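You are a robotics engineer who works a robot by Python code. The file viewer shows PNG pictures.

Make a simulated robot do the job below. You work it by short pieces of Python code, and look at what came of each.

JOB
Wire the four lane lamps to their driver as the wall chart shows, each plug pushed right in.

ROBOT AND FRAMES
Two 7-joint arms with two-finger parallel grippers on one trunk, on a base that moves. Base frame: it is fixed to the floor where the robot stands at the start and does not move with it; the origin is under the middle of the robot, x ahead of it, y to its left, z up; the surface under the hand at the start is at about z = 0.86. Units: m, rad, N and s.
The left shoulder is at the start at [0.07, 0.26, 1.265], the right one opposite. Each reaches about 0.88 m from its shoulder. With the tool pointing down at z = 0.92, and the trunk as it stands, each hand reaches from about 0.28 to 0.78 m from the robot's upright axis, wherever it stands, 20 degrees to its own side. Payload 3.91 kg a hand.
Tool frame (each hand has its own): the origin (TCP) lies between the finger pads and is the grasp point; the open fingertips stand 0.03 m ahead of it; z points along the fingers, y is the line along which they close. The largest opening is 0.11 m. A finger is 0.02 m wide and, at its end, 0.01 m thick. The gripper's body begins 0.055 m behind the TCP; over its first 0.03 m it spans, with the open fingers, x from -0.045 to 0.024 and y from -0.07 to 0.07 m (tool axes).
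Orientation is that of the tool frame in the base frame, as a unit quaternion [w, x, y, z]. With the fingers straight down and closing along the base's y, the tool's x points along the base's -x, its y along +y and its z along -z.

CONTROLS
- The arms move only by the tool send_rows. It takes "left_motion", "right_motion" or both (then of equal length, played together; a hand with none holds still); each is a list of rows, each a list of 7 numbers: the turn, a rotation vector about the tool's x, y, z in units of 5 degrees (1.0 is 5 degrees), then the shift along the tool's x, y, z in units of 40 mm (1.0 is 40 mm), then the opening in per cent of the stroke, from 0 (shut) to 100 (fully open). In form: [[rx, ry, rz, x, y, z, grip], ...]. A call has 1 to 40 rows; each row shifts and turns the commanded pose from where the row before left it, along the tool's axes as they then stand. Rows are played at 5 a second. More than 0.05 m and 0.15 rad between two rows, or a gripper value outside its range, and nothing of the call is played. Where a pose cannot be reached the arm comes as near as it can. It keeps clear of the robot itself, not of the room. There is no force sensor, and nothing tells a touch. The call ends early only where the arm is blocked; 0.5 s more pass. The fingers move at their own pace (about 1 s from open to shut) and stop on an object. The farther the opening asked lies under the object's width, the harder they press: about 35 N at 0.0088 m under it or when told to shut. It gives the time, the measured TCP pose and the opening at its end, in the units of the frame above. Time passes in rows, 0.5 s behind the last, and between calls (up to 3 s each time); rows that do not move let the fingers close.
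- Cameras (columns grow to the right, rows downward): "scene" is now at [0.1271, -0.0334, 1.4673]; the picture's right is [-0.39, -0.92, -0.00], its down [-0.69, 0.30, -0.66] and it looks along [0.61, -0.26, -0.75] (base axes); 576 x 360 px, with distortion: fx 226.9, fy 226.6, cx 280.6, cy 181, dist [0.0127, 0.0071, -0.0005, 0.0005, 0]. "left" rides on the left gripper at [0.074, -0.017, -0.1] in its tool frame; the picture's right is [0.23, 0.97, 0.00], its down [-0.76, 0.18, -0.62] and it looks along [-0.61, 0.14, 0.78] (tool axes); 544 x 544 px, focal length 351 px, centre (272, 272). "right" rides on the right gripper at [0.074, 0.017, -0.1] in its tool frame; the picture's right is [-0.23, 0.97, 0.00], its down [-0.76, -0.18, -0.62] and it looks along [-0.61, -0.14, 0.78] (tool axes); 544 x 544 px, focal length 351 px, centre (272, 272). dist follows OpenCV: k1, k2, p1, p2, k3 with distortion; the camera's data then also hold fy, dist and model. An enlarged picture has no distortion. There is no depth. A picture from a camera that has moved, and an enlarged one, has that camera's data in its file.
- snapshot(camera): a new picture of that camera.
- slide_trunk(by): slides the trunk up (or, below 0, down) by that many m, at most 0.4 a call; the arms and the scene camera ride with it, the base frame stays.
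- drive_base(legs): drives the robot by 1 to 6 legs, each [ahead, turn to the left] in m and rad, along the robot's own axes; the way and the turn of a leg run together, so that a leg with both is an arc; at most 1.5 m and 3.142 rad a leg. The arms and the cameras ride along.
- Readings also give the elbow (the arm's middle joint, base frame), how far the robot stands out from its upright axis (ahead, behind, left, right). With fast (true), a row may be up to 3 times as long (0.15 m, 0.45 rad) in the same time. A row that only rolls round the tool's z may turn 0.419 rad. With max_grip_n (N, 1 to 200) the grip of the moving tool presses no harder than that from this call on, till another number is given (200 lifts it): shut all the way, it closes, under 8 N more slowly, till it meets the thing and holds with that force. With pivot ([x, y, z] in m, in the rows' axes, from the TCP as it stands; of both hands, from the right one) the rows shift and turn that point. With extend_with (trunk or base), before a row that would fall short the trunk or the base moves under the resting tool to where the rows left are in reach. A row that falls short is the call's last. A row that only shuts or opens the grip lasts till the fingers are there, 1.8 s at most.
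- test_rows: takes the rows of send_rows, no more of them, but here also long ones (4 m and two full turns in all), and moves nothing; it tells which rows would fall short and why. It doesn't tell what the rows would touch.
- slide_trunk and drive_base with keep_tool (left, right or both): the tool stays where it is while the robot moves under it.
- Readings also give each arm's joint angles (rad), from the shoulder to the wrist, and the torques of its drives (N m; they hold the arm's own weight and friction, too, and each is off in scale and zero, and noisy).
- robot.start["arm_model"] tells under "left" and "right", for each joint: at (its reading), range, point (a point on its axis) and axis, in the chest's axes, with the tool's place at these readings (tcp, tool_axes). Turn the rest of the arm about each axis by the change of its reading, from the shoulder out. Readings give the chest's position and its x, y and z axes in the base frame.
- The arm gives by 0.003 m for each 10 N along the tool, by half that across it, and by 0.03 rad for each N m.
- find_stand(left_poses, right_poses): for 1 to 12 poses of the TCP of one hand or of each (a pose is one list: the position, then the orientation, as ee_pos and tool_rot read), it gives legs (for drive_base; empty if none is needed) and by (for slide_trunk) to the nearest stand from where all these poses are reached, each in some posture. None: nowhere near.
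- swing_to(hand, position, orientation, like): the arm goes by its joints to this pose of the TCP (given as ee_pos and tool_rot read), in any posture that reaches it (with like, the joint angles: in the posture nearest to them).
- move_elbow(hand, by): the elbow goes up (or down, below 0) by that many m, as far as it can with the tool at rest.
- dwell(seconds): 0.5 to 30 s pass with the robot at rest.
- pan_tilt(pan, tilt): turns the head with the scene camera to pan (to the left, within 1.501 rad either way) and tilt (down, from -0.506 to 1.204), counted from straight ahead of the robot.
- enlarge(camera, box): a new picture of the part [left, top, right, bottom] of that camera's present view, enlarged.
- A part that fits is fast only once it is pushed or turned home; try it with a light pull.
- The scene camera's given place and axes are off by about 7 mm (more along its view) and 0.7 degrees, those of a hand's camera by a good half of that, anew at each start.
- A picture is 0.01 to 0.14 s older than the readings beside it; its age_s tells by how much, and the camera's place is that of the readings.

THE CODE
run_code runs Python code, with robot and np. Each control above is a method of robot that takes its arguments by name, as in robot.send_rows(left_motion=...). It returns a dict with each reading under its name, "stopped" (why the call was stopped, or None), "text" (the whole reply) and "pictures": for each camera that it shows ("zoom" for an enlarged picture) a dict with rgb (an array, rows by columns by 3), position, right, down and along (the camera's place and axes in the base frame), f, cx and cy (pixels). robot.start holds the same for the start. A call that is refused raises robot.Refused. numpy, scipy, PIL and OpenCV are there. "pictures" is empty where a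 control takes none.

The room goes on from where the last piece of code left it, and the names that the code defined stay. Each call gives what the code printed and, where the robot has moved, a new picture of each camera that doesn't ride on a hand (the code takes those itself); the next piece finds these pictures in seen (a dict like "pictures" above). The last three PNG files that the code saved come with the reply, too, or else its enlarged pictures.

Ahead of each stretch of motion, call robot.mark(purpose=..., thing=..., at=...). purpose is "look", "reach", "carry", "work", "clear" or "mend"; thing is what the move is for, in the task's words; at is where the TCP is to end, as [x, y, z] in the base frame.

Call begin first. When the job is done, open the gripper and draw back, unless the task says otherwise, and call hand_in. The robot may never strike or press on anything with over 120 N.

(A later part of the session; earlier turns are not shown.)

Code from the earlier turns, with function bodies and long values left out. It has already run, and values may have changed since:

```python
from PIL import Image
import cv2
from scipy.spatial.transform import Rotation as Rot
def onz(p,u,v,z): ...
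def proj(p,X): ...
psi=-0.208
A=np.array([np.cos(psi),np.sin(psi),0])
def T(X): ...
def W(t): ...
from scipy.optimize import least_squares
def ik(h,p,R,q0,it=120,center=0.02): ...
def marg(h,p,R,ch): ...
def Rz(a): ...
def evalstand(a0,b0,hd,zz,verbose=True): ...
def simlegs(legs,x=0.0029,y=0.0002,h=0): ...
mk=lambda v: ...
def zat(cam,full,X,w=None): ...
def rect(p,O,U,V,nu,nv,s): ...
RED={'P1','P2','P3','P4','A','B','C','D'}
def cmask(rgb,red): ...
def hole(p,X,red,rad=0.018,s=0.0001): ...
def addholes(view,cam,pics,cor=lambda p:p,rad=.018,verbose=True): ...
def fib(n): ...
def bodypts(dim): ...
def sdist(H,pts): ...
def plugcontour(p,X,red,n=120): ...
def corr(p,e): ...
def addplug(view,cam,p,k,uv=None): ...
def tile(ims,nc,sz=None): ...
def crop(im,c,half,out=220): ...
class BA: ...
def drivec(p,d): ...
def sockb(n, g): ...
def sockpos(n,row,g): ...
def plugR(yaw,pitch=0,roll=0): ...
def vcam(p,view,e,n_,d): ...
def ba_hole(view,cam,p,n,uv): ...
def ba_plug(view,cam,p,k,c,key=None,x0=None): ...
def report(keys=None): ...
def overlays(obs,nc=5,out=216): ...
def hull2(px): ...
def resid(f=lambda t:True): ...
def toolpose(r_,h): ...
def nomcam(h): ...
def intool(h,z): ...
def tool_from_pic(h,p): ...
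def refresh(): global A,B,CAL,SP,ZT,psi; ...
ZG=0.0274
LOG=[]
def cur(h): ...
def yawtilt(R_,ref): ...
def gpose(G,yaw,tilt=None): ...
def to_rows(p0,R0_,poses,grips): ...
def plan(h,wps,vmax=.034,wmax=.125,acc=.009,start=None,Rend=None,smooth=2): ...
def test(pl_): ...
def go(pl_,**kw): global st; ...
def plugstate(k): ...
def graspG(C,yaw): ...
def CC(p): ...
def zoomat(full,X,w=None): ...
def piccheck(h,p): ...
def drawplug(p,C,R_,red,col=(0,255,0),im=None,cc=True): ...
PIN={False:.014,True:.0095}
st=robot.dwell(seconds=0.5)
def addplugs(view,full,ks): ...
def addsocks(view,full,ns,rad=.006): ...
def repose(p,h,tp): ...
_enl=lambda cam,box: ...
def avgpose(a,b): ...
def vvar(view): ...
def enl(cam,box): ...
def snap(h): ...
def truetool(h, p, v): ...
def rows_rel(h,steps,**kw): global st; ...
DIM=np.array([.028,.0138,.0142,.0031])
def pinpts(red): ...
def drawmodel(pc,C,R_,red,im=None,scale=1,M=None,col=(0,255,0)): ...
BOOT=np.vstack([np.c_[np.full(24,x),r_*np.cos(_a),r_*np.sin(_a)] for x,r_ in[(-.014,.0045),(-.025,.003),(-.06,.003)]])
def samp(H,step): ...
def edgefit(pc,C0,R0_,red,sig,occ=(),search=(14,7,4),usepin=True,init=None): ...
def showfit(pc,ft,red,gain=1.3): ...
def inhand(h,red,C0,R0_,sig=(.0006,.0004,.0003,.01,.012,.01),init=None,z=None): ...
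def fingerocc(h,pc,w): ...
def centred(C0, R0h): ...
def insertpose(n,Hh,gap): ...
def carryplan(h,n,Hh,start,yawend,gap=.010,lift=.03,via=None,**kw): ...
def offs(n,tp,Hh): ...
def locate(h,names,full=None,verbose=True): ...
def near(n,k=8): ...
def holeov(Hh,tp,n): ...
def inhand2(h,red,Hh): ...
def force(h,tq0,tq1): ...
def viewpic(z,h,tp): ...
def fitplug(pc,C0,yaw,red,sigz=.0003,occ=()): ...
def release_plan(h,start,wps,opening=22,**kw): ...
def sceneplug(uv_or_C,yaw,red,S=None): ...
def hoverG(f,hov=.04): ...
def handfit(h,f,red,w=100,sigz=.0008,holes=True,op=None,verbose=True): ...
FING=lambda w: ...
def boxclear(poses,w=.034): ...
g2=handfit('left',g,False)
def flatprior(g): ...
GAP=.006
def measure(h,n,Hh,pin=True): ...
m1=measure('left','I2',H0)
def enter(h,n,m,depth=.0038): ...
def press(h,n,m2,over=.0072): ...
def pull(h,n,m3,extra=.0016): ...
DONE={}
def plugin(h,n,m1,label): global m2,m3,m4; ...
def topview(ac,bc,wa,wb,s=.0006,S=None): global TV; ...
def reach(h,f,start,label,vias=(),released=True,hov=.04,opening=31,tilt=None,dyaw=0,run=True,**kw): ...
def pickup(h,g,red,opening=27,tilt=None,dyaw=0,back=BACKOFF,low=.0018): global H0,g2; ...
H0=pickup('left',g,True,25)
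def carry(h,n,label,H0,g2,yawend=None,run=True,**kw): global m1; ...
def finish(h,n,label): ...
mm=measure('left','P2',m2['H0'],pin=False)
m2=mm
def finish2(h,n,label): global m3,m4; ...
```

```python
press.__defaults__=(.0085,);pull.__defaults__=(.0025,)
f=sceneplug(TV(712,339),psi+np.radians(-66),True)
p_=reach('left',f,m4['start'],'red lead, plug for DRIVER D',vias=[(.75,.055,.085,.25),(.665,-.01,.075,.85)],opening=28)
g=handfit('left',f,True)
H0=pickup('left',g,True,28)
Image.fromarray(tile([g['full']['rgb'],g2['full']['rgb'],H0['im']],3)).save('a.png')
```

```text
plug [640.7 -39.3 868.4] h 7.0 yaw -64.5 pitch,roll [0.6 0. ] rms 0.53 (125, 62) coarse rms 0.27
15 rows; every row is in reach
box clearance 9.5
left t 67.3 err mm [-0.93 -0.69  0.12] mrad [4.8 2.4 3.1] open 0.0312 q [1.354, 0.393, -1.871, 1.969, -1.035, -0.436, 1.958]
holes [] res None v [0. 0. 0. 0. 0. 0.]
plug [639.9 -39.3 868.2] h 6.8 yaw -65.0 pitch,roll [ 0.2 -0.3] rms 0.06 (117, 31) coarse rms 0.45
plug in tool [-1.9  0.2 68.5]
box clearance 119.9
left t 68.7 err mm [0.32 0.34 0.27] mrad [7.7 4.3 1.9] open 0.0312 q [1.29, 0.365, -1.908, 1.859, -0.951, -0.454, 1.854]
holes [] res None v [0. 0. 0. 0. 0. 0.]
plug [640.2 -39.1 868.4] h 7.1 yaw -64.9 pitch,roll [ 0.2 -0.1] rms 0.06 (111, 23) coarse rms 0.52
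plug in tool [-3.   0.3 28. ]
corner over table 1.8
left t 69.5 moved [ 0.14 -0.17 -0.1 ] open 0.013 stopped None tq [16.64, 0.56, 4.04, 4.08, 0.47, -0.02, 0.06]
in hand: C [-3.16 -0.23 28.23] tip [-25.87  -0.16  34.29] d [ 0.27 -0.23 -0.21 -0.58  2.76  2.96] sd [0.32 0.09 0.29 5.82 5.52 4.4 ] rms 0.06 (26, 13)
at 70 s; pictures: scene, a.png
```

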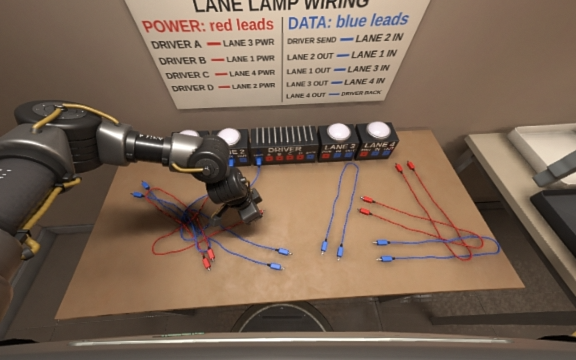

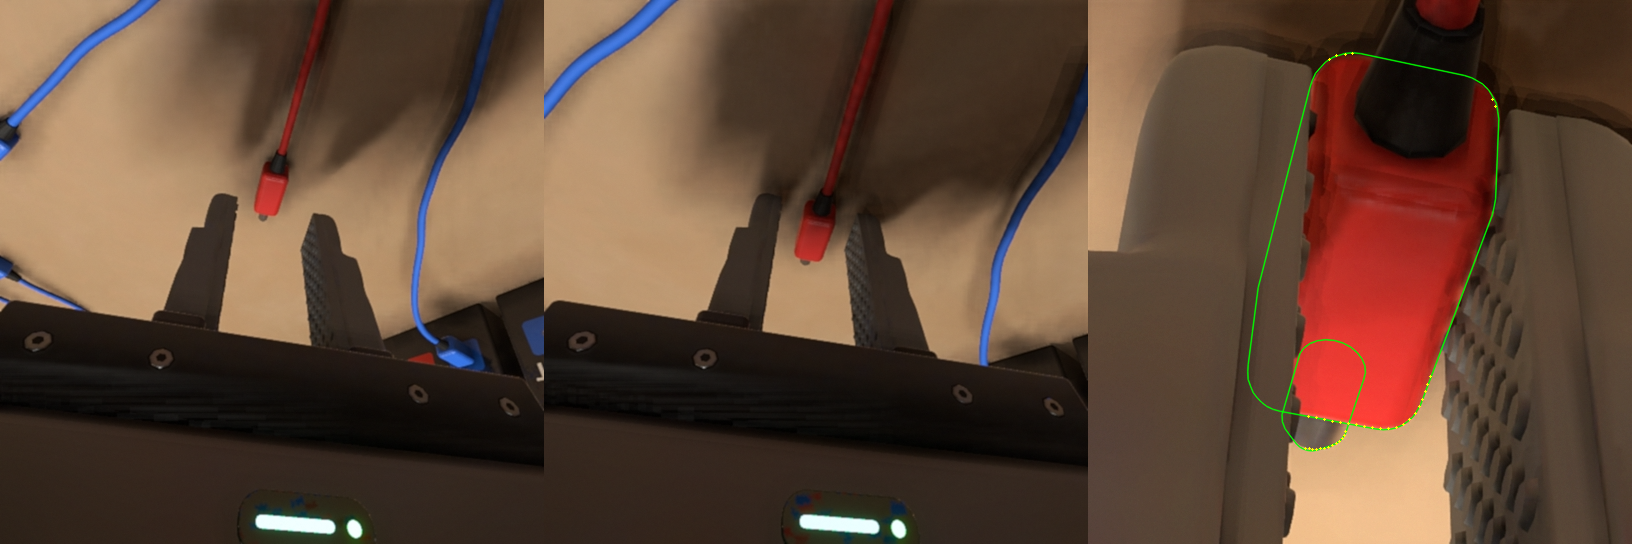

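```python
def testpush(h,p_,L_=.026):
    R_=p_['poses'][-1][1];extra=[[0,0,0]+[float(x) for x in R_.T@(A*L_/2)/.04]+[0]]*2
    r_=robot.test_rows(**{h+'_motion':(p_['rows']+extra)[-40:] if len(p_['rows'])<=38 else p_['rows'][:40]});print('with push:',r_['text']);return 'every row is in reach' in r_['text']
p_=carry('left','D','DRIVER D',H0,g2,lift=.015,run=False);testpush('left',p_)
Rc=np.array(st['chest axes']).T;pc_=np.array(st['chest position'])
def qfor(h,pose,q0=None):
    q,e,m,pts=ik(h,Rc.T@(pose[0]-pc_),Rc.T@pose[1],st[h+'_joint angles'] if q0 is None else q0);return np.round(q,2),round(e,4),round(m,2)
print(qfor('left',p_['poses'][-1]),qfor('left',insertpose('D',H0,-.018)))
```

```text
18 rows; every row is in reach
box clearance 20.8
with push: every row is in reach
(array([ 0.98, -0.27, -0.81,  0.71, -1.16, -1.2 ,  1.97]), np.float64(0.0), np.float64(0.13)) (array([ 1.01, -0.29, -0.77,  0.61, -0.99, -1.19,  1.76]), np.float64(0.0), np.float64(0.11))
at 70 s; pictures: scene
```

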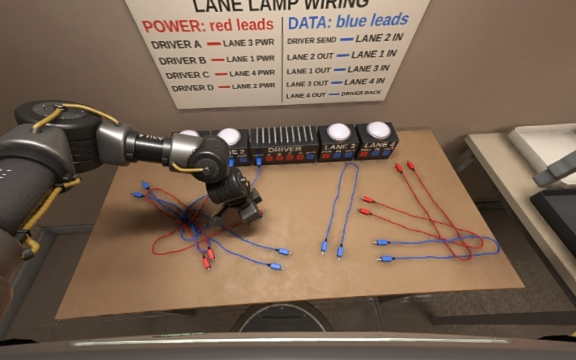

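```python
p_=carry('left','D','DRIVER D',H0,g2,lift=.015,vmax=.021)
print(st['left_joint torques'],st['left_elbow'])
Image.fromarray(topview(.62,.10,.52,.72,.0007)).save('b.png')
```

```text
18 rows; every row is in reach
box clearance 20.8
left t 73.6 err mm [-1.44  2.43 -1.39] mrad [-2.7 -3.4 -4.8] open 0.013 q [1.319, -0.297, -1.78, 0.726, -1.178, -0.297, 2.649]
holes ['BACK', 'B', 'P3', 'A'] res 0.2 v [-0.6  0.7 -0.2 -0.3 -0.1  0.3]
in hand: C [-3.24 -0.23 28.21] tip [-25.94  -0.19  34.31] d [ 0.07  0.    0.04 -0.27  1.77 -1.31] sd [0.2  0.08 0.18 3.95 6.06 4.41] rms 0.1 (27, 13)
tip - hole (a,b,z) mm [-6.1   2.01 -0.02] yaw,pitch deg [0.35 0.16]
[20.42, -2.66, 2.81, 0.37, 0.37, -0.26, 0.2] [0.604, -0.1233, 1.2512]
at 74 s; pictures: scene, a.png, b.png
```

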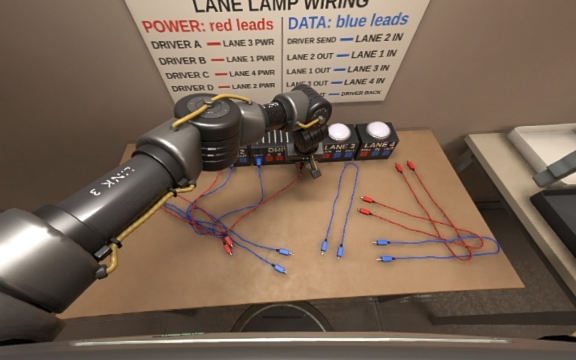

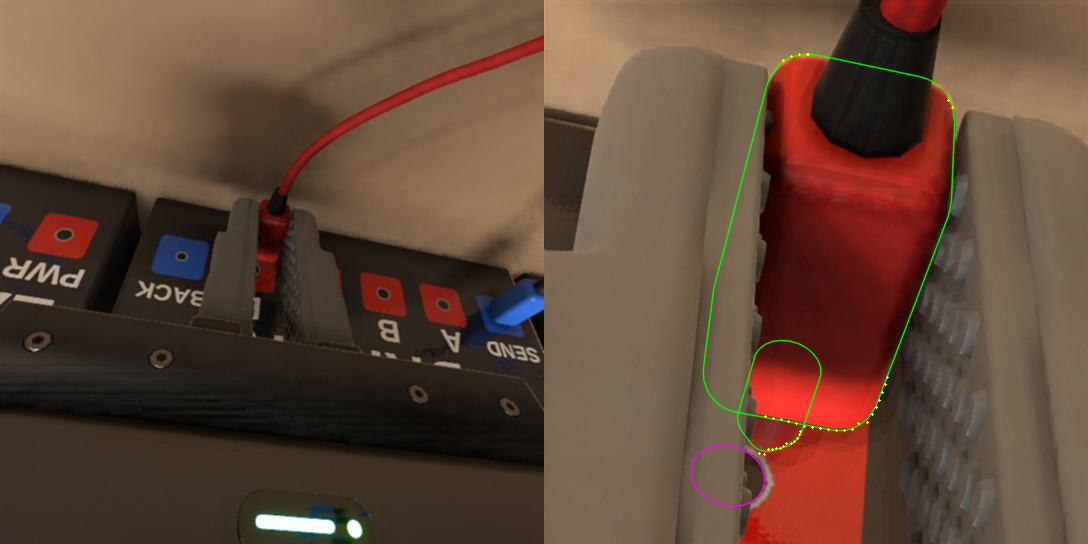

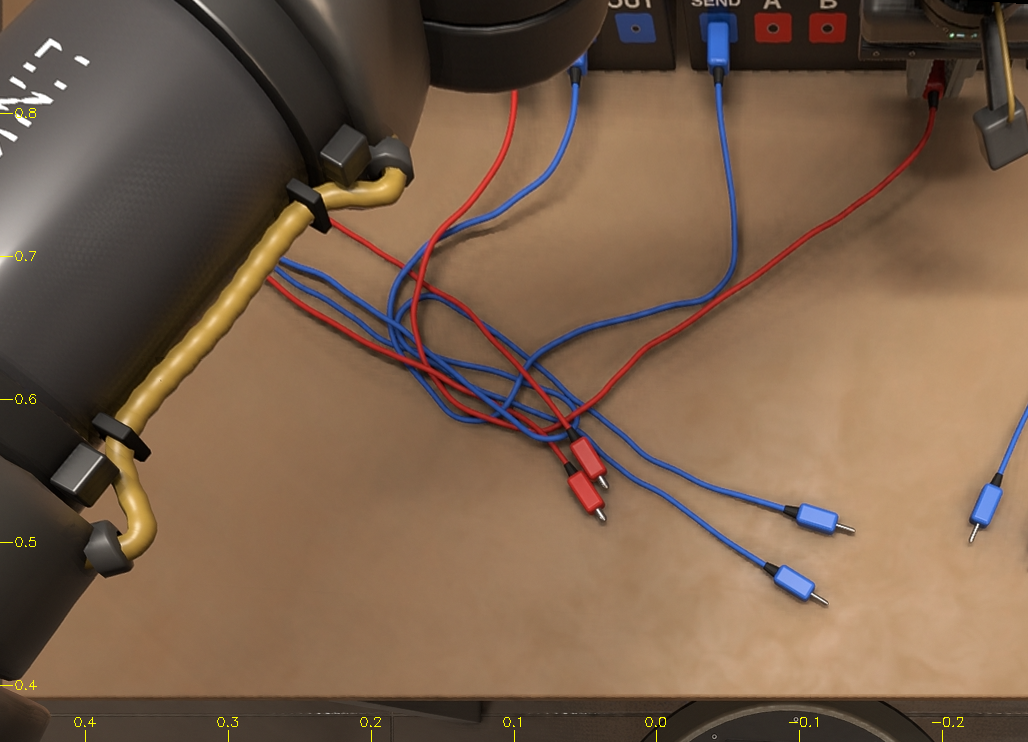

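```python
def plugin(h,n,m1,label):
    global m2,m3,m4
    L_=PIN[n in RED];m2=m3=m4=None
    robot.mark(purpose='work',thing='push plug into '+label,at=insertpose(n,m1['H'],-L_)[0].tolist())
    m2=enter(h,n,m1,.0045)
    if m2['d'][0]<.0013 or np.hypot(*m2['d'][1:])>.0009: print('NOT ENTERED');return m2
    return finish2(h,n,label)
m=finish('left','D','DRIVER D')
```

```text
left t 75.0 moved [ 8.97 -2.66  2.  ] open 0.013 stopped None tq [21.33, -2.03, 1.66, -1.56, 0.85, -0.97, 0.07]
holes ['BACK', 'B', 'P3', 'A'] res 0.4 v [-0.1 -0.2  0.4  0.1 -0.4 -0.2]
slip [-0.04 -0.11  0.02  0.63 -0.46 -0.43] rms 0.09 (29, 0)
tip - hole (a,b,z) mm [ 2.39 -0.15  0.28] yaw,pitch deg [0.27 0.02]
force [ 4.9  0.1 -2.2]
left t 76.7 moved [ 7.81 -0.15 -0.6 ] open 0.013 stopped None tq [27.16, -0.13, 0.92, -4.08, 3.31, -2.62, 0.01]
holes ['BACK', 'B', 'P3', 'A'] res 0.4 v [ 0.2  0.1 -0.2 -0.1 -0.3  0.8]
slip [-0.15 -0.12  0.12  0.36 -2.13  0.85] rms 0.11 (23, 0)
tip - hole (a,b,z) mm [ 9.53 -0.17  0.35] yaw,pitch deg [ 0.32 -0.78]
force [16.7 -2.2 -0.2]
left t 77.8 moved [-1.3  -0.59 -0.9 ] open 0.013 stopped None tq [18.19, -4.73, 2.43, 1.57, 0.0, 0.35, 0.19]
holes ['BACK', 'B', 'P3', 'A'] res 0.5 v [ 0.   0.7  0.2 -0.4  0.6  1.1]
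slip [-0.13 -0.06  0.11  0.18 -1.94  1.3 ] rms 0.14 (22, 0)
tip - hole (a,b,z) mm [ 9.52 -0.05  0.48] yaw,pitch deg [0.4  0.51]
force [-3.4 -0.8 -1.9]
at 78 s; pictures: scene, a.png
```

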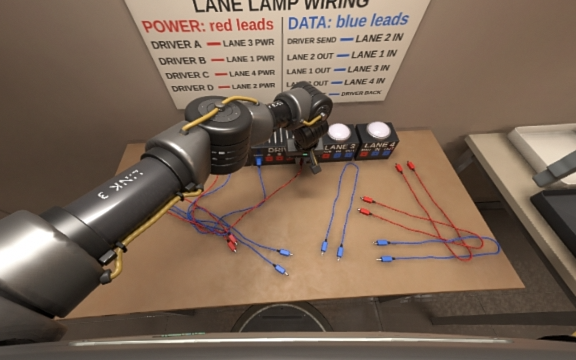

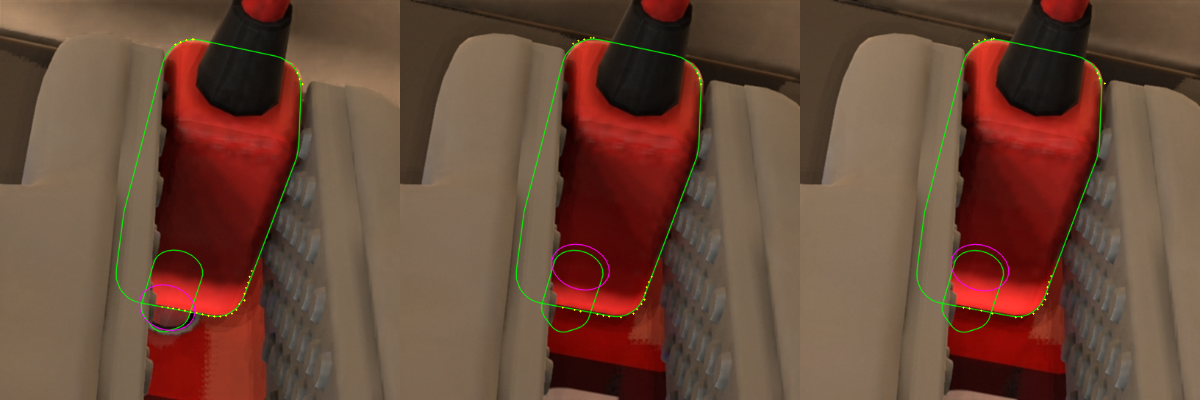

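```python
S=snap('scene')
Image.fromarray(topview(.58,.04,.2,.3,.0003,S=S)).save('a.png')
```

```text
at 78 s; pictures: a.png
```

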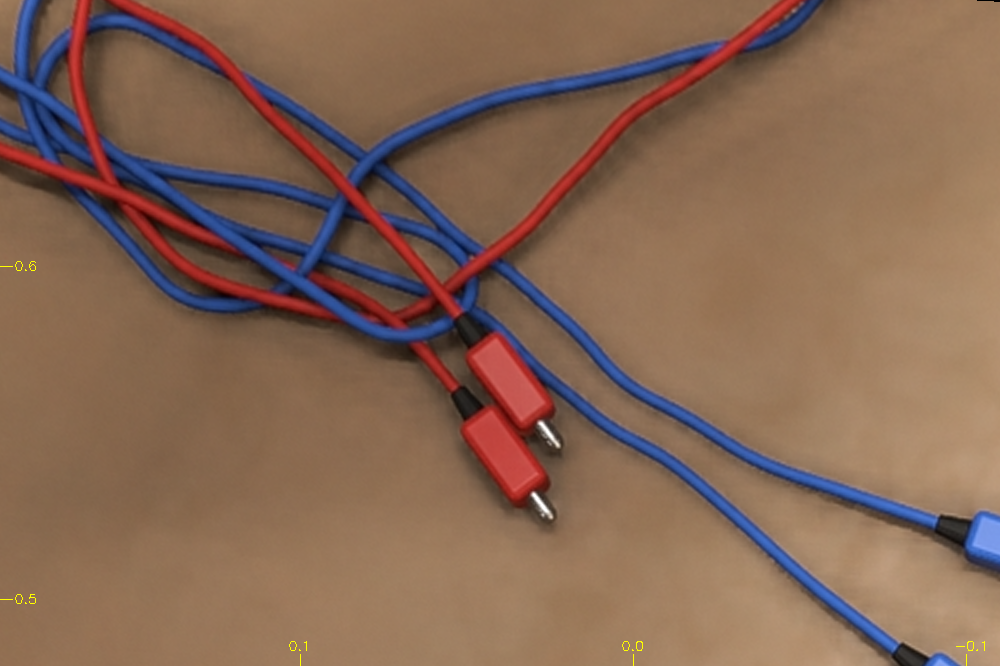

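```python
def fromends(tail,tip,red,ref):
    d=tip-tail;yw=np.arctan2(d[1],d[0]);yw+=2*np.pi*np.round((ref-yw)/(2*np.pi));R_=plugR(yw)
    C=(tail+tip)/2-R_[:,0]*((.014+PIN[red])-.025)/2;C[2]=ZT+.0071;return dict(C=C,R=R_,yaw=yw)
fb=fromends(TV(454,387),TV(552,519),True,psi-2.5);fa=fromends(TV(459,315),TV(560,450),True,psi-2.5)
print(T(fb['C']),np.degrees(fb['yaw']-psi),T(fa['C']),np.degrees(fa['yaw']-psi),fb['R'].T@(fa['C']-fb['C']))
fh=dict(fb);fh['C']=fb['C']+fb['R'][:,0]*.0225
p_=reach('left',fh,m4['start'],'red lead, plug for DRIVER B',vias=[(.76,-.17,.09,.12),(.58,.0,.085,.85)],opening=22,hov=.035)
tp,full,obs=locate('left',[]);z=viewpic(enl('left',[215,70,355,210]),'left',tp)
im=z['rgb'].copy();drawmodel(z,fb['C'],fb['R'],True,im);drawmodel(z,fa['C'],fa['R'],True,im)
Image.fromarray(tile([full['rgb'],im],2)).save('a.png')
```

```text
[0.5434 0.0387 0.8685] -143.4089117326007 [0.5645 0.0367 0.8685] -143.19806884601627 [-0.0158  0.0142  0.    ]
26 rows; every row is in reach
box clearance 10.1
left t 83.9 err mm [0.23 0.29 0.37] mrad [ 3.2 -8.4  2. ] open 0.0239 q [1.349, 0.489, -1.922, 2.101, -1.091, -0.183, 0.656]
holes [] res None v [0. 0. 0. 0. 0. 0.]
at 84 s; pictures: scene, a.png
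```

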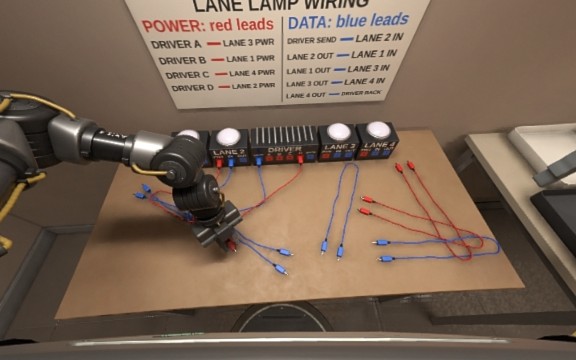

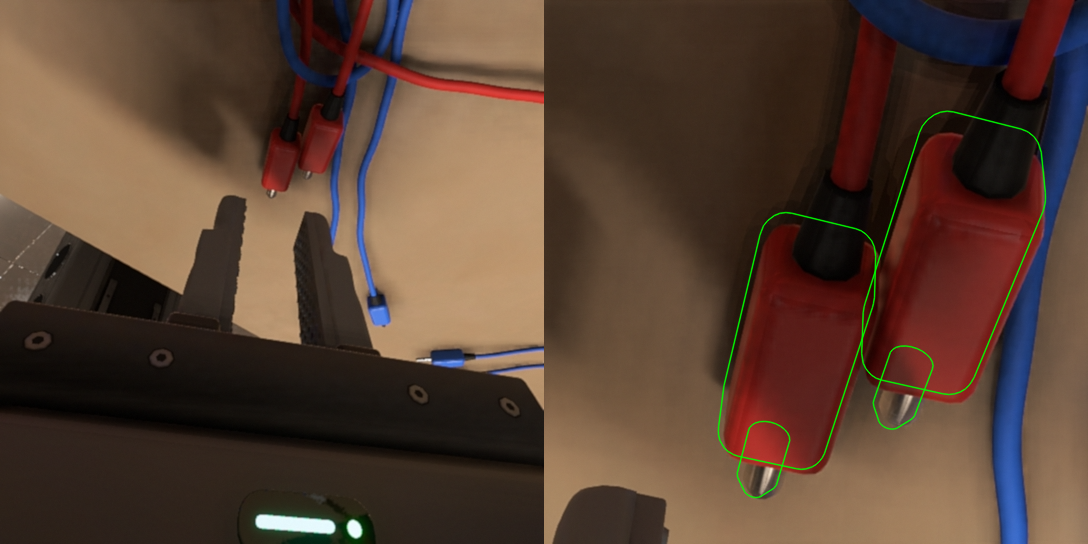

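```python
import inspect
def edgefit(pc,C0,R0_,red,sig,occ=(),search=(14,7,4),usepin=True,init=None,piv=np.zeros(3)):
    f=cv2.GaussianBlur(pc['rgb'].astype(np.float32),(0,0),1.0)
    ch=(f[...,0]-1.5*f[...,1]) if red else (f[...,2]-1.0*f[...,0]); ch=ch/(f.max(2)+25)
    bp=bodypts(DIM);pp=pinpts(red);sig=np.array(sig,float);x=np.zeros(6)
    if init is not None:
        Rx=R0_.T@init[1];x=np.r_[R0_.T@(init[0]-C0)-piv+Rx@piv,Rot.from_matrix(Rx).as_rotvec()]
    def pose(x):
        Rx=Rot.from_rotvec(x[3:]).as_matrix();return C0+R0_@(x[:3]+piv-Rx@piv),R0_@Rx
    def hl(pts,x):
        c,r_=pose(x);return hull2(proj(pc,pts@r_.T+c))
    scale=pc['f']/((C0-pc['position'])@pc['along'])/1000
    Hh,Ww=ch.shape
    for sr in search:
        Hb=hl(bp,x);Hp=hl(pp,x);Ht=hl(BOOT,x);E=[]
        for H,isp in((Hb,0),(Hp,1)):
            if isp and not usepin: E.append(np.zeros((0,2)));continue
            p_,n=samp(H,(0.3 if isp else 0.6)*scale);ok=(p_[:,0]>sr)&(p_[:,1]>sr)&(p_[:,0]<Ww-sr)&(p_[:,1]<Hh-sr)
            for O in occ: ok&=sdist(O,p_)>0.45*scale
            ok&=(sdist(Hb,p_)>0.3*scale+min(sr,14)*.5) if isp else (sdist(Ht,p_)>.4*scale)
            p_=p_[ok];n=n[ok];s_=min(sr,7) if isp else sr;t=np.arange(-s_,s_+.01,.5)
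            if len(p_)==0: E.append(np.zeros((0,2)));continue
            Q=(p_[:,None]+n[:,None]*t[None,:,None]-.5).astype(np.float32)
            if isp:
                pr_=cv2.remap(f,Q[...,0],Q[...,1],cv2.INTER_LINEAR);g=np.linalg.norm(np.gradient(pr_,axis=1),axis=2);thr=1.0
            else:
                pr_=cv2.remap(ch,Q[...,0],Q[...,1],cv2.INTER_LINEAR);g=-np.gradient(pr_,axis=1);thr=.008
            gw=g*np.exp(-.5*(t/(s_*.9))**2);i=gw.argmax(1);good=(g[np.arange(len(i)),i]>thr)&(i>0)&(i<len(t)-1)
            E.append((p_+n*t[i][:,None])[good])
        def rf(x):
            r1=sdist(hl(bp,x),E[0])/(.09*scale)*.45 if len(E[0]) else []
            r2=sdist(hl(pp,x),E[1])/(.09*scale)*.45 if len(E[1]) else []
            return np.r_[r1,r2]
        def tot(y):
            r_=rf(y*sig);c=1.0 if sr<10 else 3.;return np.r_[np.sign(r_)*c*np.sqrt(np.log1p((r_/c)**2)),y]
        o=least_squares(tot,x/sig,max_nfev=15);x=o.x*sig
    cov=np.linalg.inv(o.jac.T@o.jac)*np.outer(sig,sig)
    return dict(C=pose(x)[0],R=pose(x)[1],x=x,E=E,sd=np.sqrt(np.diag(cov)),rms=float(np.sqrt(np.mean(rf(x)**2))*.2),n=(len(E[0]),len(E[1])))
def bodyhull(pc,f,grow=0): return hull2(proj(pc,bodypts(DIM+grow)@f['R'].T+f['C']))
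def tipped(pc,f,red,occ=(),sigz=.0007,sigroll=.02,search=(24,12,6,4)):
    """plug whose nose rests on the table and whose tail may be raised"""
    C0=f['C'].copy();C0[2]=ZT+.0071
    ft=edgefit(pc,C0,plugR(f['yaw']),red,(.003,.003,sigz,sigroll,.12,.06),occ,search=search,piv=np.array([.012,0,-.006]),init=(f['C'],f['R']))
    e=Rot.from_matrix(ft['R']).as_euler('ZYX');ft['yaw']=e[0]+2*np.pi*np.round((f['yaw']-e[0])/(2*np.pi));ft['pitch']=e[1]
    sc=pc['f']/((C0-pc['position'])@pc['along'])/1000
    ft['im']=crop(showfit(pc,ft,red,1.6),proj(pc,ft['C']+ft['R'][:,0]*.004),sc*26,544)[0]
    print('plug',np.round(T(ft['C'])*1e3,1),'h',round((ft['C'][2]-ZT)*1e3,1),'yaw',round(np.degrees(ft['yaw']-psi),1),'pitch,roll',np.round(np.degrees(e[1:]),1),'rms',round(ft['rms'],2),ft['n'],'dz',round(ft['x'][2]*1e3,2),'sd',np.round(ft['sd']*1e3,1))
    return ft
gb=tipped(z,fb,True,[bodyhull(z,fa,.002)]);ga=tipped(z,fa,True,[bodyhull(z,gb,.002)])
print(gb['R'].T@(ga['C']-gb['C']),T(onz(z,1005-544,420,ZT+.002)),gb['R'].T@(onz(z,1005-544,420,ZT+.002)-gb['C']),gb['R'].T@(onz(z,1013-544,540,ZT+.002)-gb['C']))
Image.fromarray(tile([gb['im'],ga['im']],2)).save('a.png')
```

```text
plug [543.4  38.7 868.5] h 7.1 yaw -143.4 pitch,roll [0. 0.] rms 0.37 (60, 27) dz 0.0 sd [ 0.6  0.1  0.6 16.7 15.2  7.1]
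plug [564.5  36.7 868.5] h 7.1 yaw -143.2 pitch,roll [0. 0.] rms 0.29 (60, 24) dz 0.0 sd [ 0.4  0.1  0.5 13.5 19.4  5.4]
[-0.0158  0.0142  0.    ] [0.5553 0.0103 0.8634] [ 0.0074  0.0298 -0.0051] [ 0.0271  0.0384 -0.0051]
at 84 s; pictures: a.png
```

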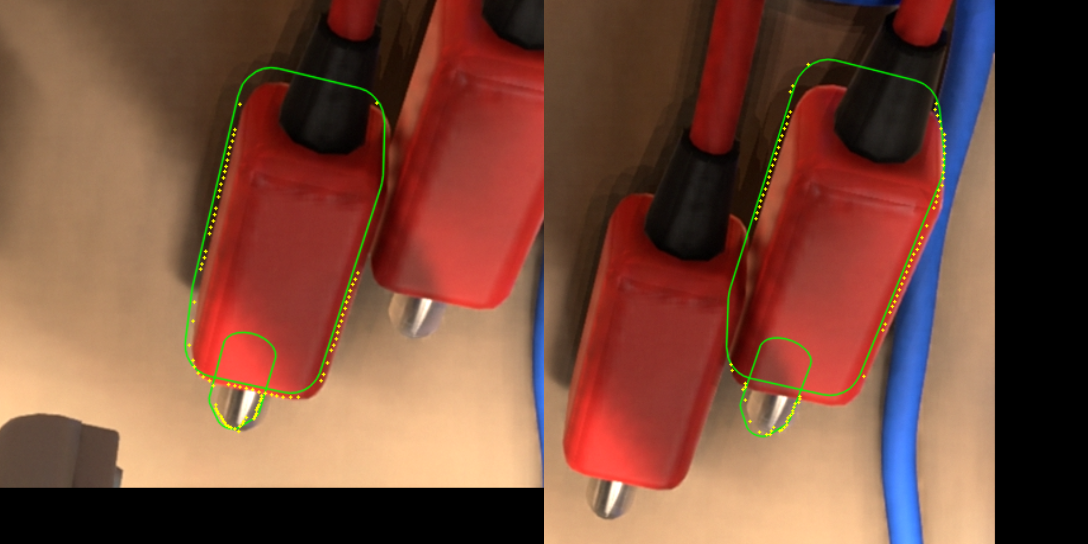

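```python
_ls=least_squares
def least_squares(fun,x0,**kw):
    x0=np.asarray(x0,float)
    if 'diff_step' in kw: return _ls(fun,x0,**kw)
    o=_ls(lambda y:fun(y-1+x0),np.ones(len(x0)),diff_step=1e-5,**kw);o.x=o.x-1+x0;return o
def pitched(f,deg):
    R_=plugR(f['yaw'],np.radians(deg));piv=np.array([.012,0,-.006]);return dict(f,C=f['C']+plugR(f['yaw'])@piv-R_@piv,R=R_)
gb=tipped(z,pitched(fb,5),True,[bodyhull(z,pitched(fa,8),.002)]);ga=tipped(z,pitched(fa,8),True,[bodyhull(z,gb,.002)])
print(plugR(gb['yaw']).T@(ga['C']-gb['C']))
Image.fromarray(tile([gb['im'],ga['im']],2)).save('a.png')
```

```text
plug [543.   37.5 868.5] h 7.1 yaw -142.8 pitch,roll [ 2.7 -1.7] rms 0.07 (92, 31) dz -0.52 sd [0.3 0.1 0.4 9.1 7.3 2.7]
plug [564.8  37.  872. ] h 10.6 yaw -141.9 pitch,roll [10.6 -1.3] rms 0.12 (97, 27) dz 1.41 sd [0.3 0.1 0.4 9.4 7.9 2.9]
[-0.0171  0.0136  0.0035]
at 84 s; pictures: a.png
```

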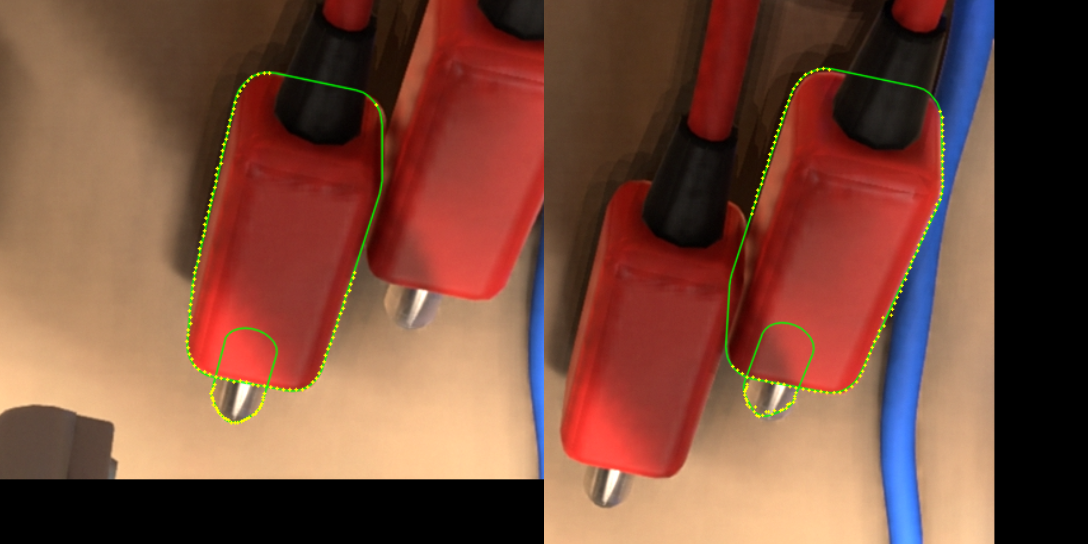

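```python
tl=np.radians(13);yw=gb['yaw'];ex=plugR(yw)[:,0]
ztl=ZT-.0005   # table as this view sees it
Gz=ztl+.002+.01*np.sin(tl)+(.03-ZG)*np.cos(tl)
G1=np.r_[(gb['C']+ex*.0205)[:2],Gz];G2=np.r_[(gb['C']-ex*.0012)[:2],Gz]
start=(tp[0],avgpose(tp,(tp[0],LOG[-1][2]))[1])
p_=plan('left',[(G1+[0,0,.016]+ex*.001,yw,tl,18.5,.012),(G1+[0,0,.0025],yw,tl,18.5,.008),(G1-ex*.005,yw,tl,18.5,.005),(G2,yw,tl,18.5,.007)],start=start,acc=.005)
print(np.array([plugR(yw).T@(a+b[:,2]*ZG-gb['C']) for a,b in p_['poses']])*1e3)
robot.mark(purpose='reach',thing='red lead, plug for DRIVER B',at=p_['poses'][-1][0].tolist())
go(p_)
tp2,full,obs=locate('left',[]);z=viewpic(enl('left',[215,150,345,280]),'left',tp2)
im=np.clip(z['rgb']*1.4,0,255).astype(np.uint8);drawmodel(z,gb['C'],gb['R'],True,im)
Image.fromarray(tile([full['rgb'],im],2)).save('a.png')
```

```text
[[11.3482 -0.1309 32.1528]
 [16.3728 -0.0675 27.1855]
 [21.0858 -0.0056 18.5288]
 [21.4128  0.     10.8489]
 [20.8449  0.      3.4807]
 [18.4019 -0.     -0.0803]
 [13.6652 -0.     -0.8514]
 [ 7.1802 -0.     -0.8514]
 [ 1.1101  0.     -0.8514]
 [-1.2    -0.     -0.8514]]
left t 86.3 err mm [-1.06  1.27  1.07] mrad [ 2.3 -4.7  2.1] open 0.0206 q [1.29, 0.478, -1.946, 2.023, -1.075, -0.25, 0.595]
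holes [] res None v [0. 0. 0. 0. 0. 0.]
at 86 s; pictures: scene, a.png
```

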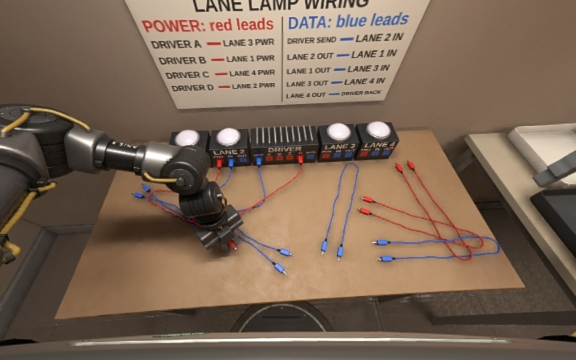

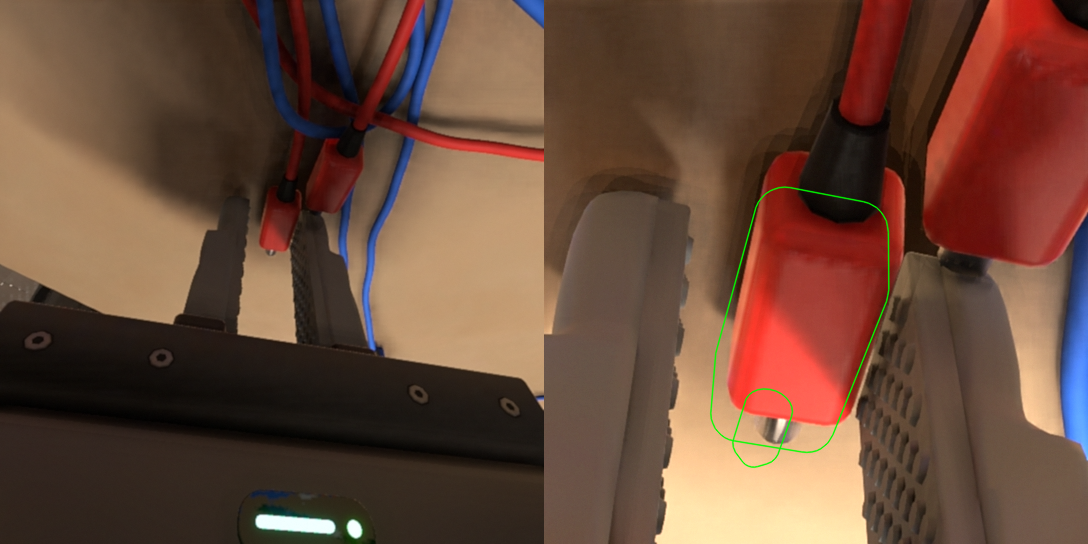

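```python
gb1=tipped(z,dict(gb,C=gb['C']-ex*.0045+plugR(yw)[:,1]*.0008),True,fingerocc('left',corr(intool('left',z),CAL['left']),st['left_opening'])+[np.array([[378,0],[544,0],[544,270],[378,270.]])])
Gn=tp2[0]+tp2[1][:,2]*ZG;rel=plugR(yw).T@(Gn-gb1['C']);print(rel*1e3)
dx=(-.002-rel[0])*1.2
rows_rel('left',[(ex*dx*.55-plugR(yw)[:,1]*rel[1]*.5,18.5),(ex*dx*.45,18.5)])
tp2,full,obs=locate('left',[]);z=viewpic(enl('left',[215,165,325,275]),'left',tp2)
gb2=tipped(z,dict(gb1,C=gb1['C']-ex*.001),True,fingerocc('left',corr(intool('left',z),CAL['left']),st['left_opening']))
Gn=tp2[0]+tp2[1][:,2]*ZG;rel=plugR(yw).T@(Gn-gb2['C']);print(rel*1e3)
Image.fromarray(tile([full['rgb'],gb2['im']],2)).save('a.png')
```

```text
plug [547.4  40.5 869. ] h 7.7 yaw -139.7 pitch,roll [ 2.7 -1.2] rms 0.09 (79, 23) dz 0.0 sd [ 0.4  0.1  0.3 10.7  7.1  2.9]
[ 4.8173 -2.3301 -0.1262]
left t 87.1 moved [ 7.96  2.95 -0.5 ] open 0.0206 stopped None tq [15.96, 2.55, 3.57, 3.92, 0.25, 0.26, 0.01]
holes [] res None v [0. 0. 0. 0. 0. 0.]
plug [553.4  42.6 871.5] h 10.2 yaw -138.0 pitch,roll [11.5  3.3] rms 0.11 (71, 10) dz 0.81 sd [ 0.5  0.1  0.4 10.   9.1  3.8]
[ 2.6567 -2.2051 -2.2487]
at 87 s; pictures: scene, a.png
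```

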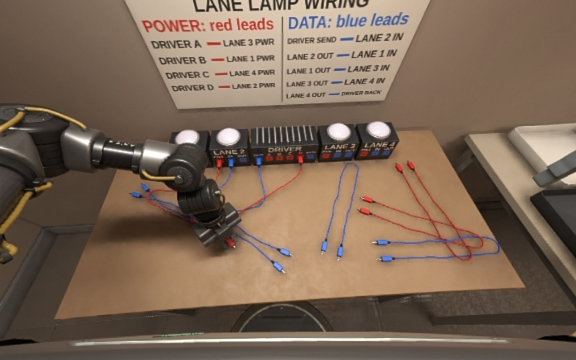

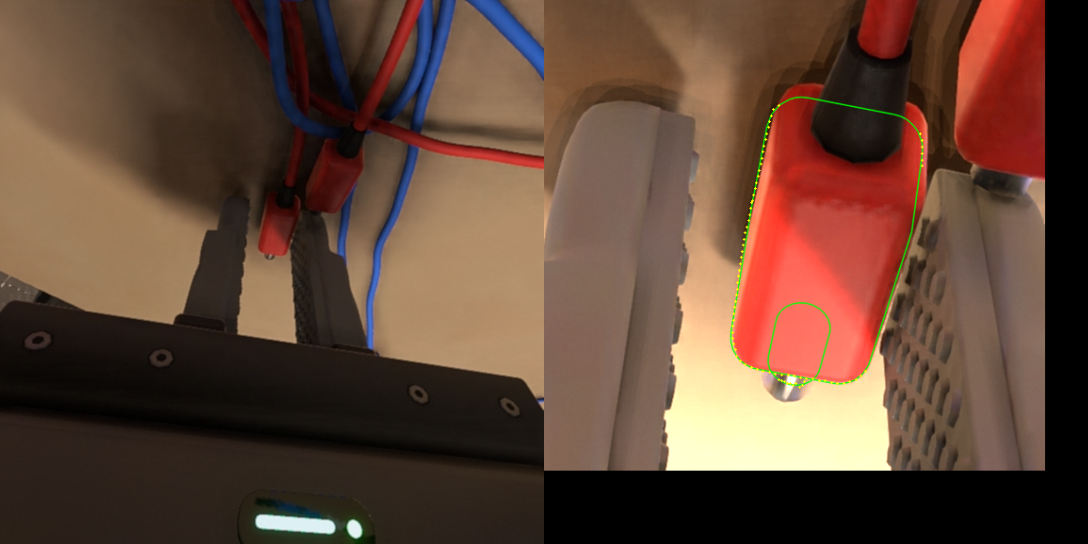

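```python
occ=fingerocc('left',corr(intool('left',z),CAL['left']),st['left_opening'])+[np.array([[405,0],[544,0],[544,200],[405,200.]])]
gb2=tipped(z,dict(gb1,C=gb1['C']-ex*.0068),True,occ,search=(10,6,4))
Gn=tp2[0]+tp2[1][:,2]*ZG;print(plugR(yw).T@(Gn-gb2['C'])*1e3)
def nose(Ct,Rt): return (.014-(np.array([-.01,0,.03])-Ct)@Rt[:,0])*1e3
gb2['tp']=tp2;gb2['Ct']=tp2[1].T@(gb2['C']-tp2[0]);gb2['Rt']=tp2[1].T@gb2['R'];print('nose ahead of fingers',nose(gb2['Ct'],gb2['Rt']),gb2['Ct'])
Image.fromarray(gb2['im']).save('a.png')
```

```text
plug [553.2  42.5 869.7] h 8.3 yaw -141.6 pitch,roll [7.2 0.3] rms 0.15 (31, 15) dz -0.21 sd [ 0.7  0.1  0.6 18.8  9.8  5.4]
[ 2.4017 -2.2125 -0.4206]
nose ahead of fingers 1.3374996561915966 [0.0022 0.0022 0.0264]
at 87 s; pictures: a.png
```

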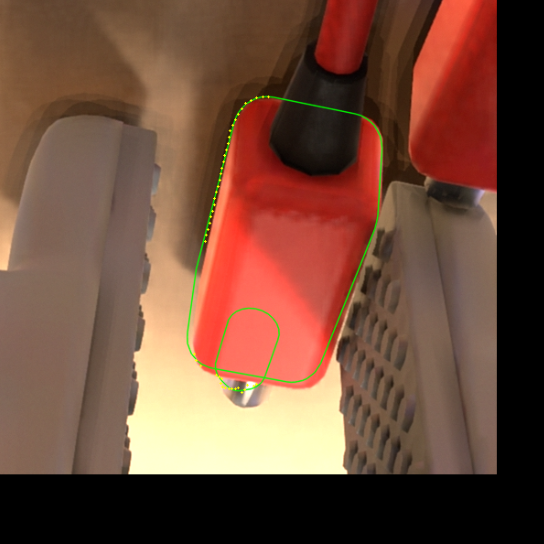

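```python
best=None
for dx_ in(-.003,-.004,-.005):
    t_=tipped(z,dict(gb1,C=gb1['C']+ex*dx_+plugR(yw)[:,1]*.0005),True,occ,search=(8,5,4))
    if best is None or sum(t_['n'])>sum(best['n']): best=t_
gb2=best
gb2['tp']=tp2;gb2['Ct']=tp2[1].T@(gb2['C']-tp2[0]);gb2['Rt']=tp2[1].T@gb2['R'];print('nose ahead of fingers',nose(gb2['Ct'],gb2['Rt']),gb2['Ct'])
Image.fromarray(gb2['im']).save('a.png')
```

```text
plug [550.5  41.7 869. ] h 7.7 yaw -141.0 pitch,roll [ 3.5 -0.1] rms 0.16 (4, 8) dz -0.18 sd [ 0.7  0.4  0.6 20.  33.1 42.7]
plug [550.8  42.9 868.1] h 6.8 yaw -139.3 pitch,roll [-1.3  0.4] rms 0.14 (16, 10) dz -0.07 sd [ 0.8  0.2  0.7 18.4 16.1  8.1]
plug [552.9  42.1 869.7] h 8.3 yaw -140.7 pitch,roll [4.2 0.5] rms 0.13 (55, 15) dz 0.37 sd [ 0.6  0.1  0.5 15.6  9.3  4.5]
nose ahead of fingers 1.816453719520163 [0.0018 0.0023 0.0265]
at 87 s; pictures: a.png
```

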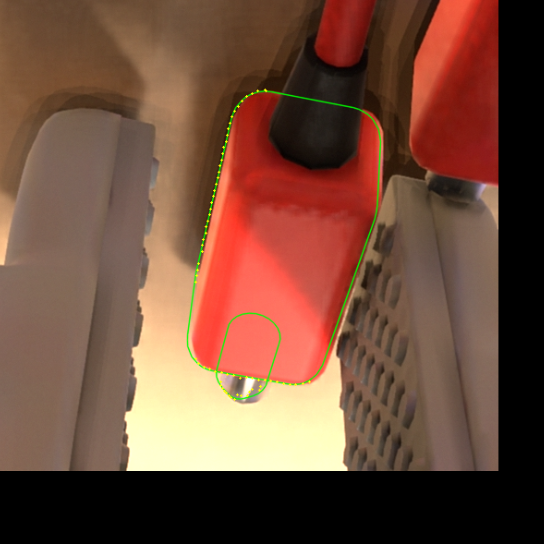

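```python
rows_rel('left',[([0,0,0],0)])
H0=inhand('left',True,*centred(gb2['Ct'],gb2['Rt']),sig=(.0012,.0003,.0005,.006,.04,.006));print('nose',nose(H0['C'],H0['R']),'pitch in tool',np.degrees(np.arctan2(H0['R'][2,0],-H0['R'][0,0])))
Image.fromarray(H0['im']).resize((816,816)).save('a.png');g2=gb2
```

```text
left t 88.0 moved [ 0.04 -0.2   0.  ] open 0.0132 stopped None tq [15.31, 2.8, 3.47, 3.77, 0.12, 0.21, 0.08]
in hand: C [ 2.23 -0.16 26.56] tip [-20.39  -0.07  32.95] d [ -0.41  -0.16  -0.15  -1.25 -30.93   3.86] sd [0.37 0.08 0.33 5.88 7.6  3.22] rms 0.06 (29, 17)
nose 1.2964600343341408 pitch in tool 15.772987958298291
at 88 s; pictures: scene, a.png
```

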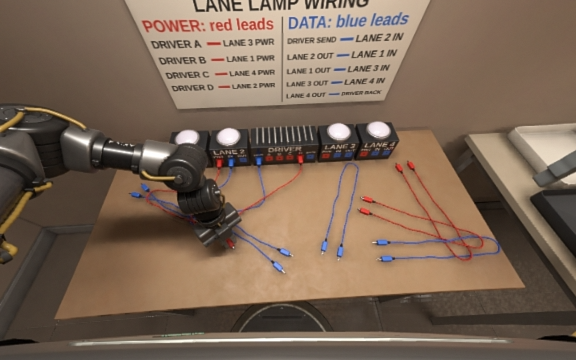

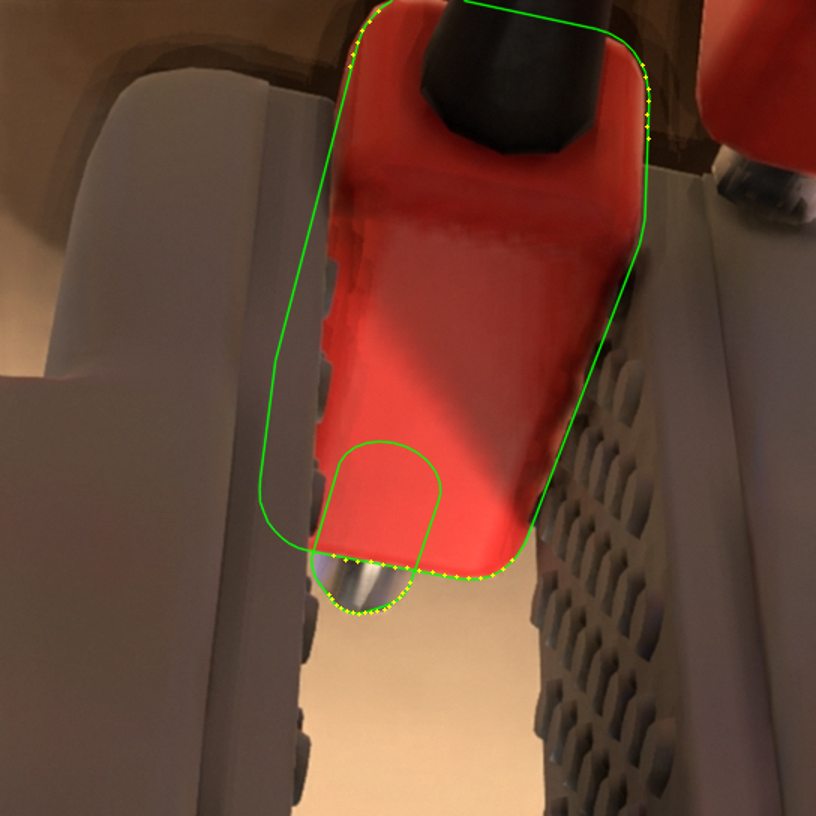

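```python
HBOX=dict(left=[218,180,318,280],right=[226,180,326,280])
def vias(*pts): return lambda G0,y0,Gb,ye,top,te:[(W([a,b,ZT+h_]),y0+(ye-y0)*u,te,0) for a,b,h_,u in pts]
v=vias((.556,.022,.058,.12),(.63,-.04,.092,.54),(.74,-.105,.075,.92))
p_=carry('left','B','DRIVER B',H0,g2,via=v,vmax=.021,run=False)
if testpush('left',p_): p_=carry('left','B','DRIVER B',H0,g2,via=v,vmax=.021)
print(st['left_joint torques'])
Image.fromarray(topview(.62,.10,.52,.72,.0007)).save('b.png')
```

```text
28 rows; every row is in reach
box clearance 16.6
with push: every row is in reach
28 rows; every row is in reach
box clearance 16.6
left t 94.0 err mm [ 1.04  1.06 -0.89] mrad [-2.  -7.2 -0.4] open 0.0131 q [1.335, -0.066, -1.77, 1.052, -1.183, -0.377, 2.724]
holes ['C', 'BACK', 'O2'] res 0.3 v [ 0.1  0.9  0.2 -0.3 -0.1  1.5]
in hand: C [ 2.27 -0.28 26.61] tip [-20.37  -0.26  32.92] d [-0.03 -0.12 -0.06  0.08 -3.36 -3.12] sd [0.19 0.06 0.18 3.97 5.08 3.16] rms 0.11 (34, 17)
tip - hole (a,b,z) mm [-4.71  1.11  0.27] yaw,pitch deg [0.02 0.71]
[20.36, -1.04, 3.9, 1.91, 0.42, -0.31, 0.14]
at 94 s; pictures: scene, a.png, b.png
```

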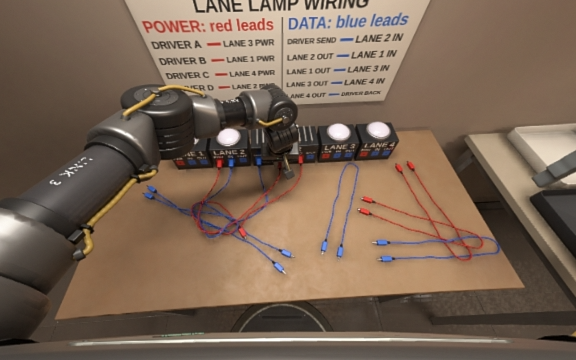

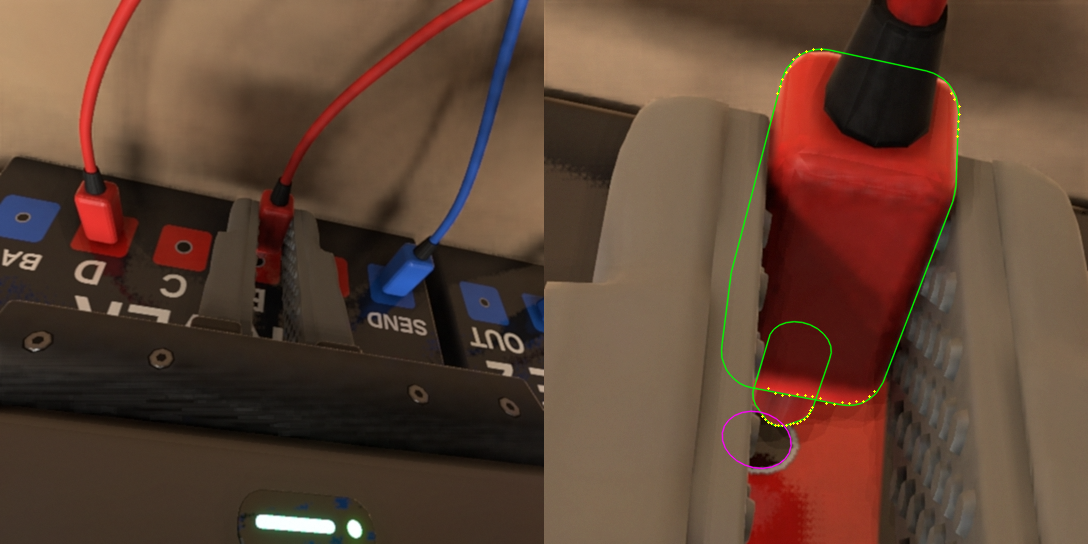

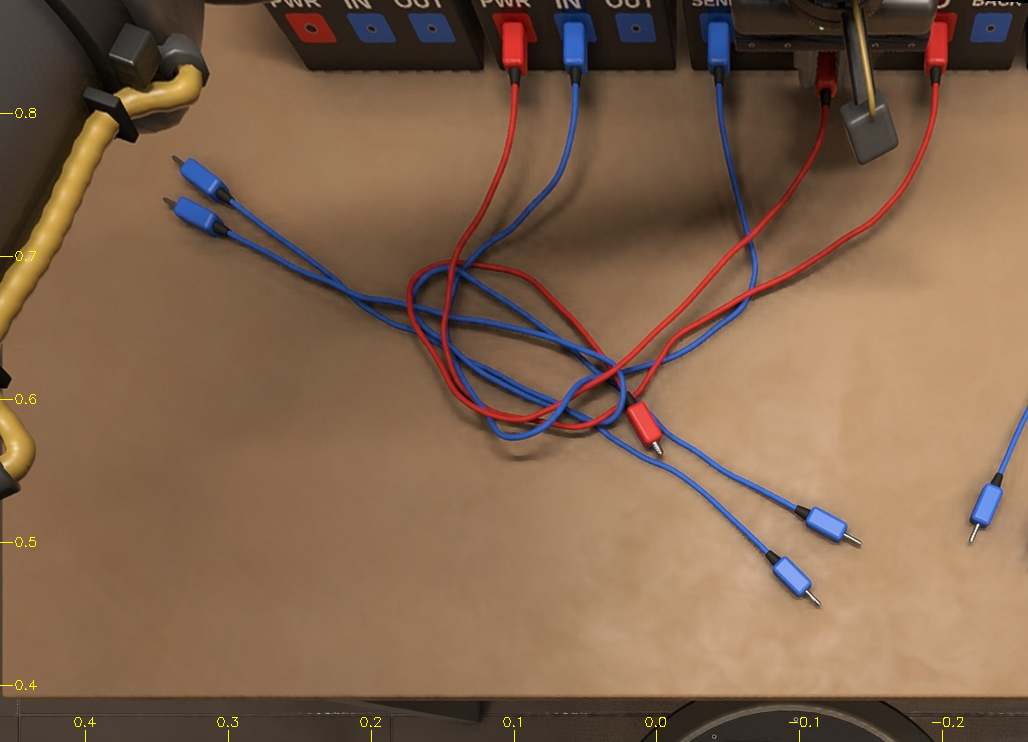

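```python
m=finish('left','B','DRIVER B')
Image.fromarray(topview(.61,.04,.16,.24,.00025)).save('b.png')
```

```text
left t 95.6 moved [ 6.79 -1.6   1.7 ] open 0.0131 stopped None tq [23.4, 0.76, 3.48, -1.41, 0.87, -1.46, 0.09]
holes ['C', 'BACK', 'O2'] res 0.9 v [ 0.1 -0.3 -0.1  0.   2.  -0.7]
slip [-0.02 -0.02  0.03  0.23  0.15 -1.11] rms 0.13 (34, 0)
tip - hole (a,b,z) mm [ 2.53 -0.03  0.46] yaw,pitch deg [0.31 0.21]
force [ 8.   1.  -0.7]
left t 97.2 moved [ 7.54 -0.31 -0.2 ] open 0.0131 stopped None tq [27.92, 3.19, 3.34, -5.62, 2.69, -3.65, -0.07]
holes ['C', 'BACK', 'O2'] res 0.4 v [ 1.1 -0.2  0.6  0.  -0.4  1.2]
slip [-0.03 -0.09  0.1   0.23 -0.99 -0.32] rms 0.18 (32, 0)
tip - hole (a,b,z) mm [ 9.32 -0.17  0.5 ] yaw,pitch deg [ 0.14 -0.37]
force [22.3 -0.  -3.1]
left t 98.3 moved [-1.67  0.15 -1.6 ] open 0.0131 stopped None tq [19.62, -1.84, 3.05, 1.22, 0.1, 0.14, 0.12]
holes ['C', 'BACK', 'O2'] res 0.2 v [ 0.3  0.8  0.5 -0.3  0.4  0.3]
slip [-0.02 -0.13  0.14  0.34 -1.71 -0.44] rms 0.17 (31, 0)
tip - hole (a,b,z) mm [ 9.29 -0.16  0.68] yaw,pitch deg [0.27 0.69]
force [-0.7  0.5 -1.5]
at 98 s; pictures: scene, a.png, b.png
```

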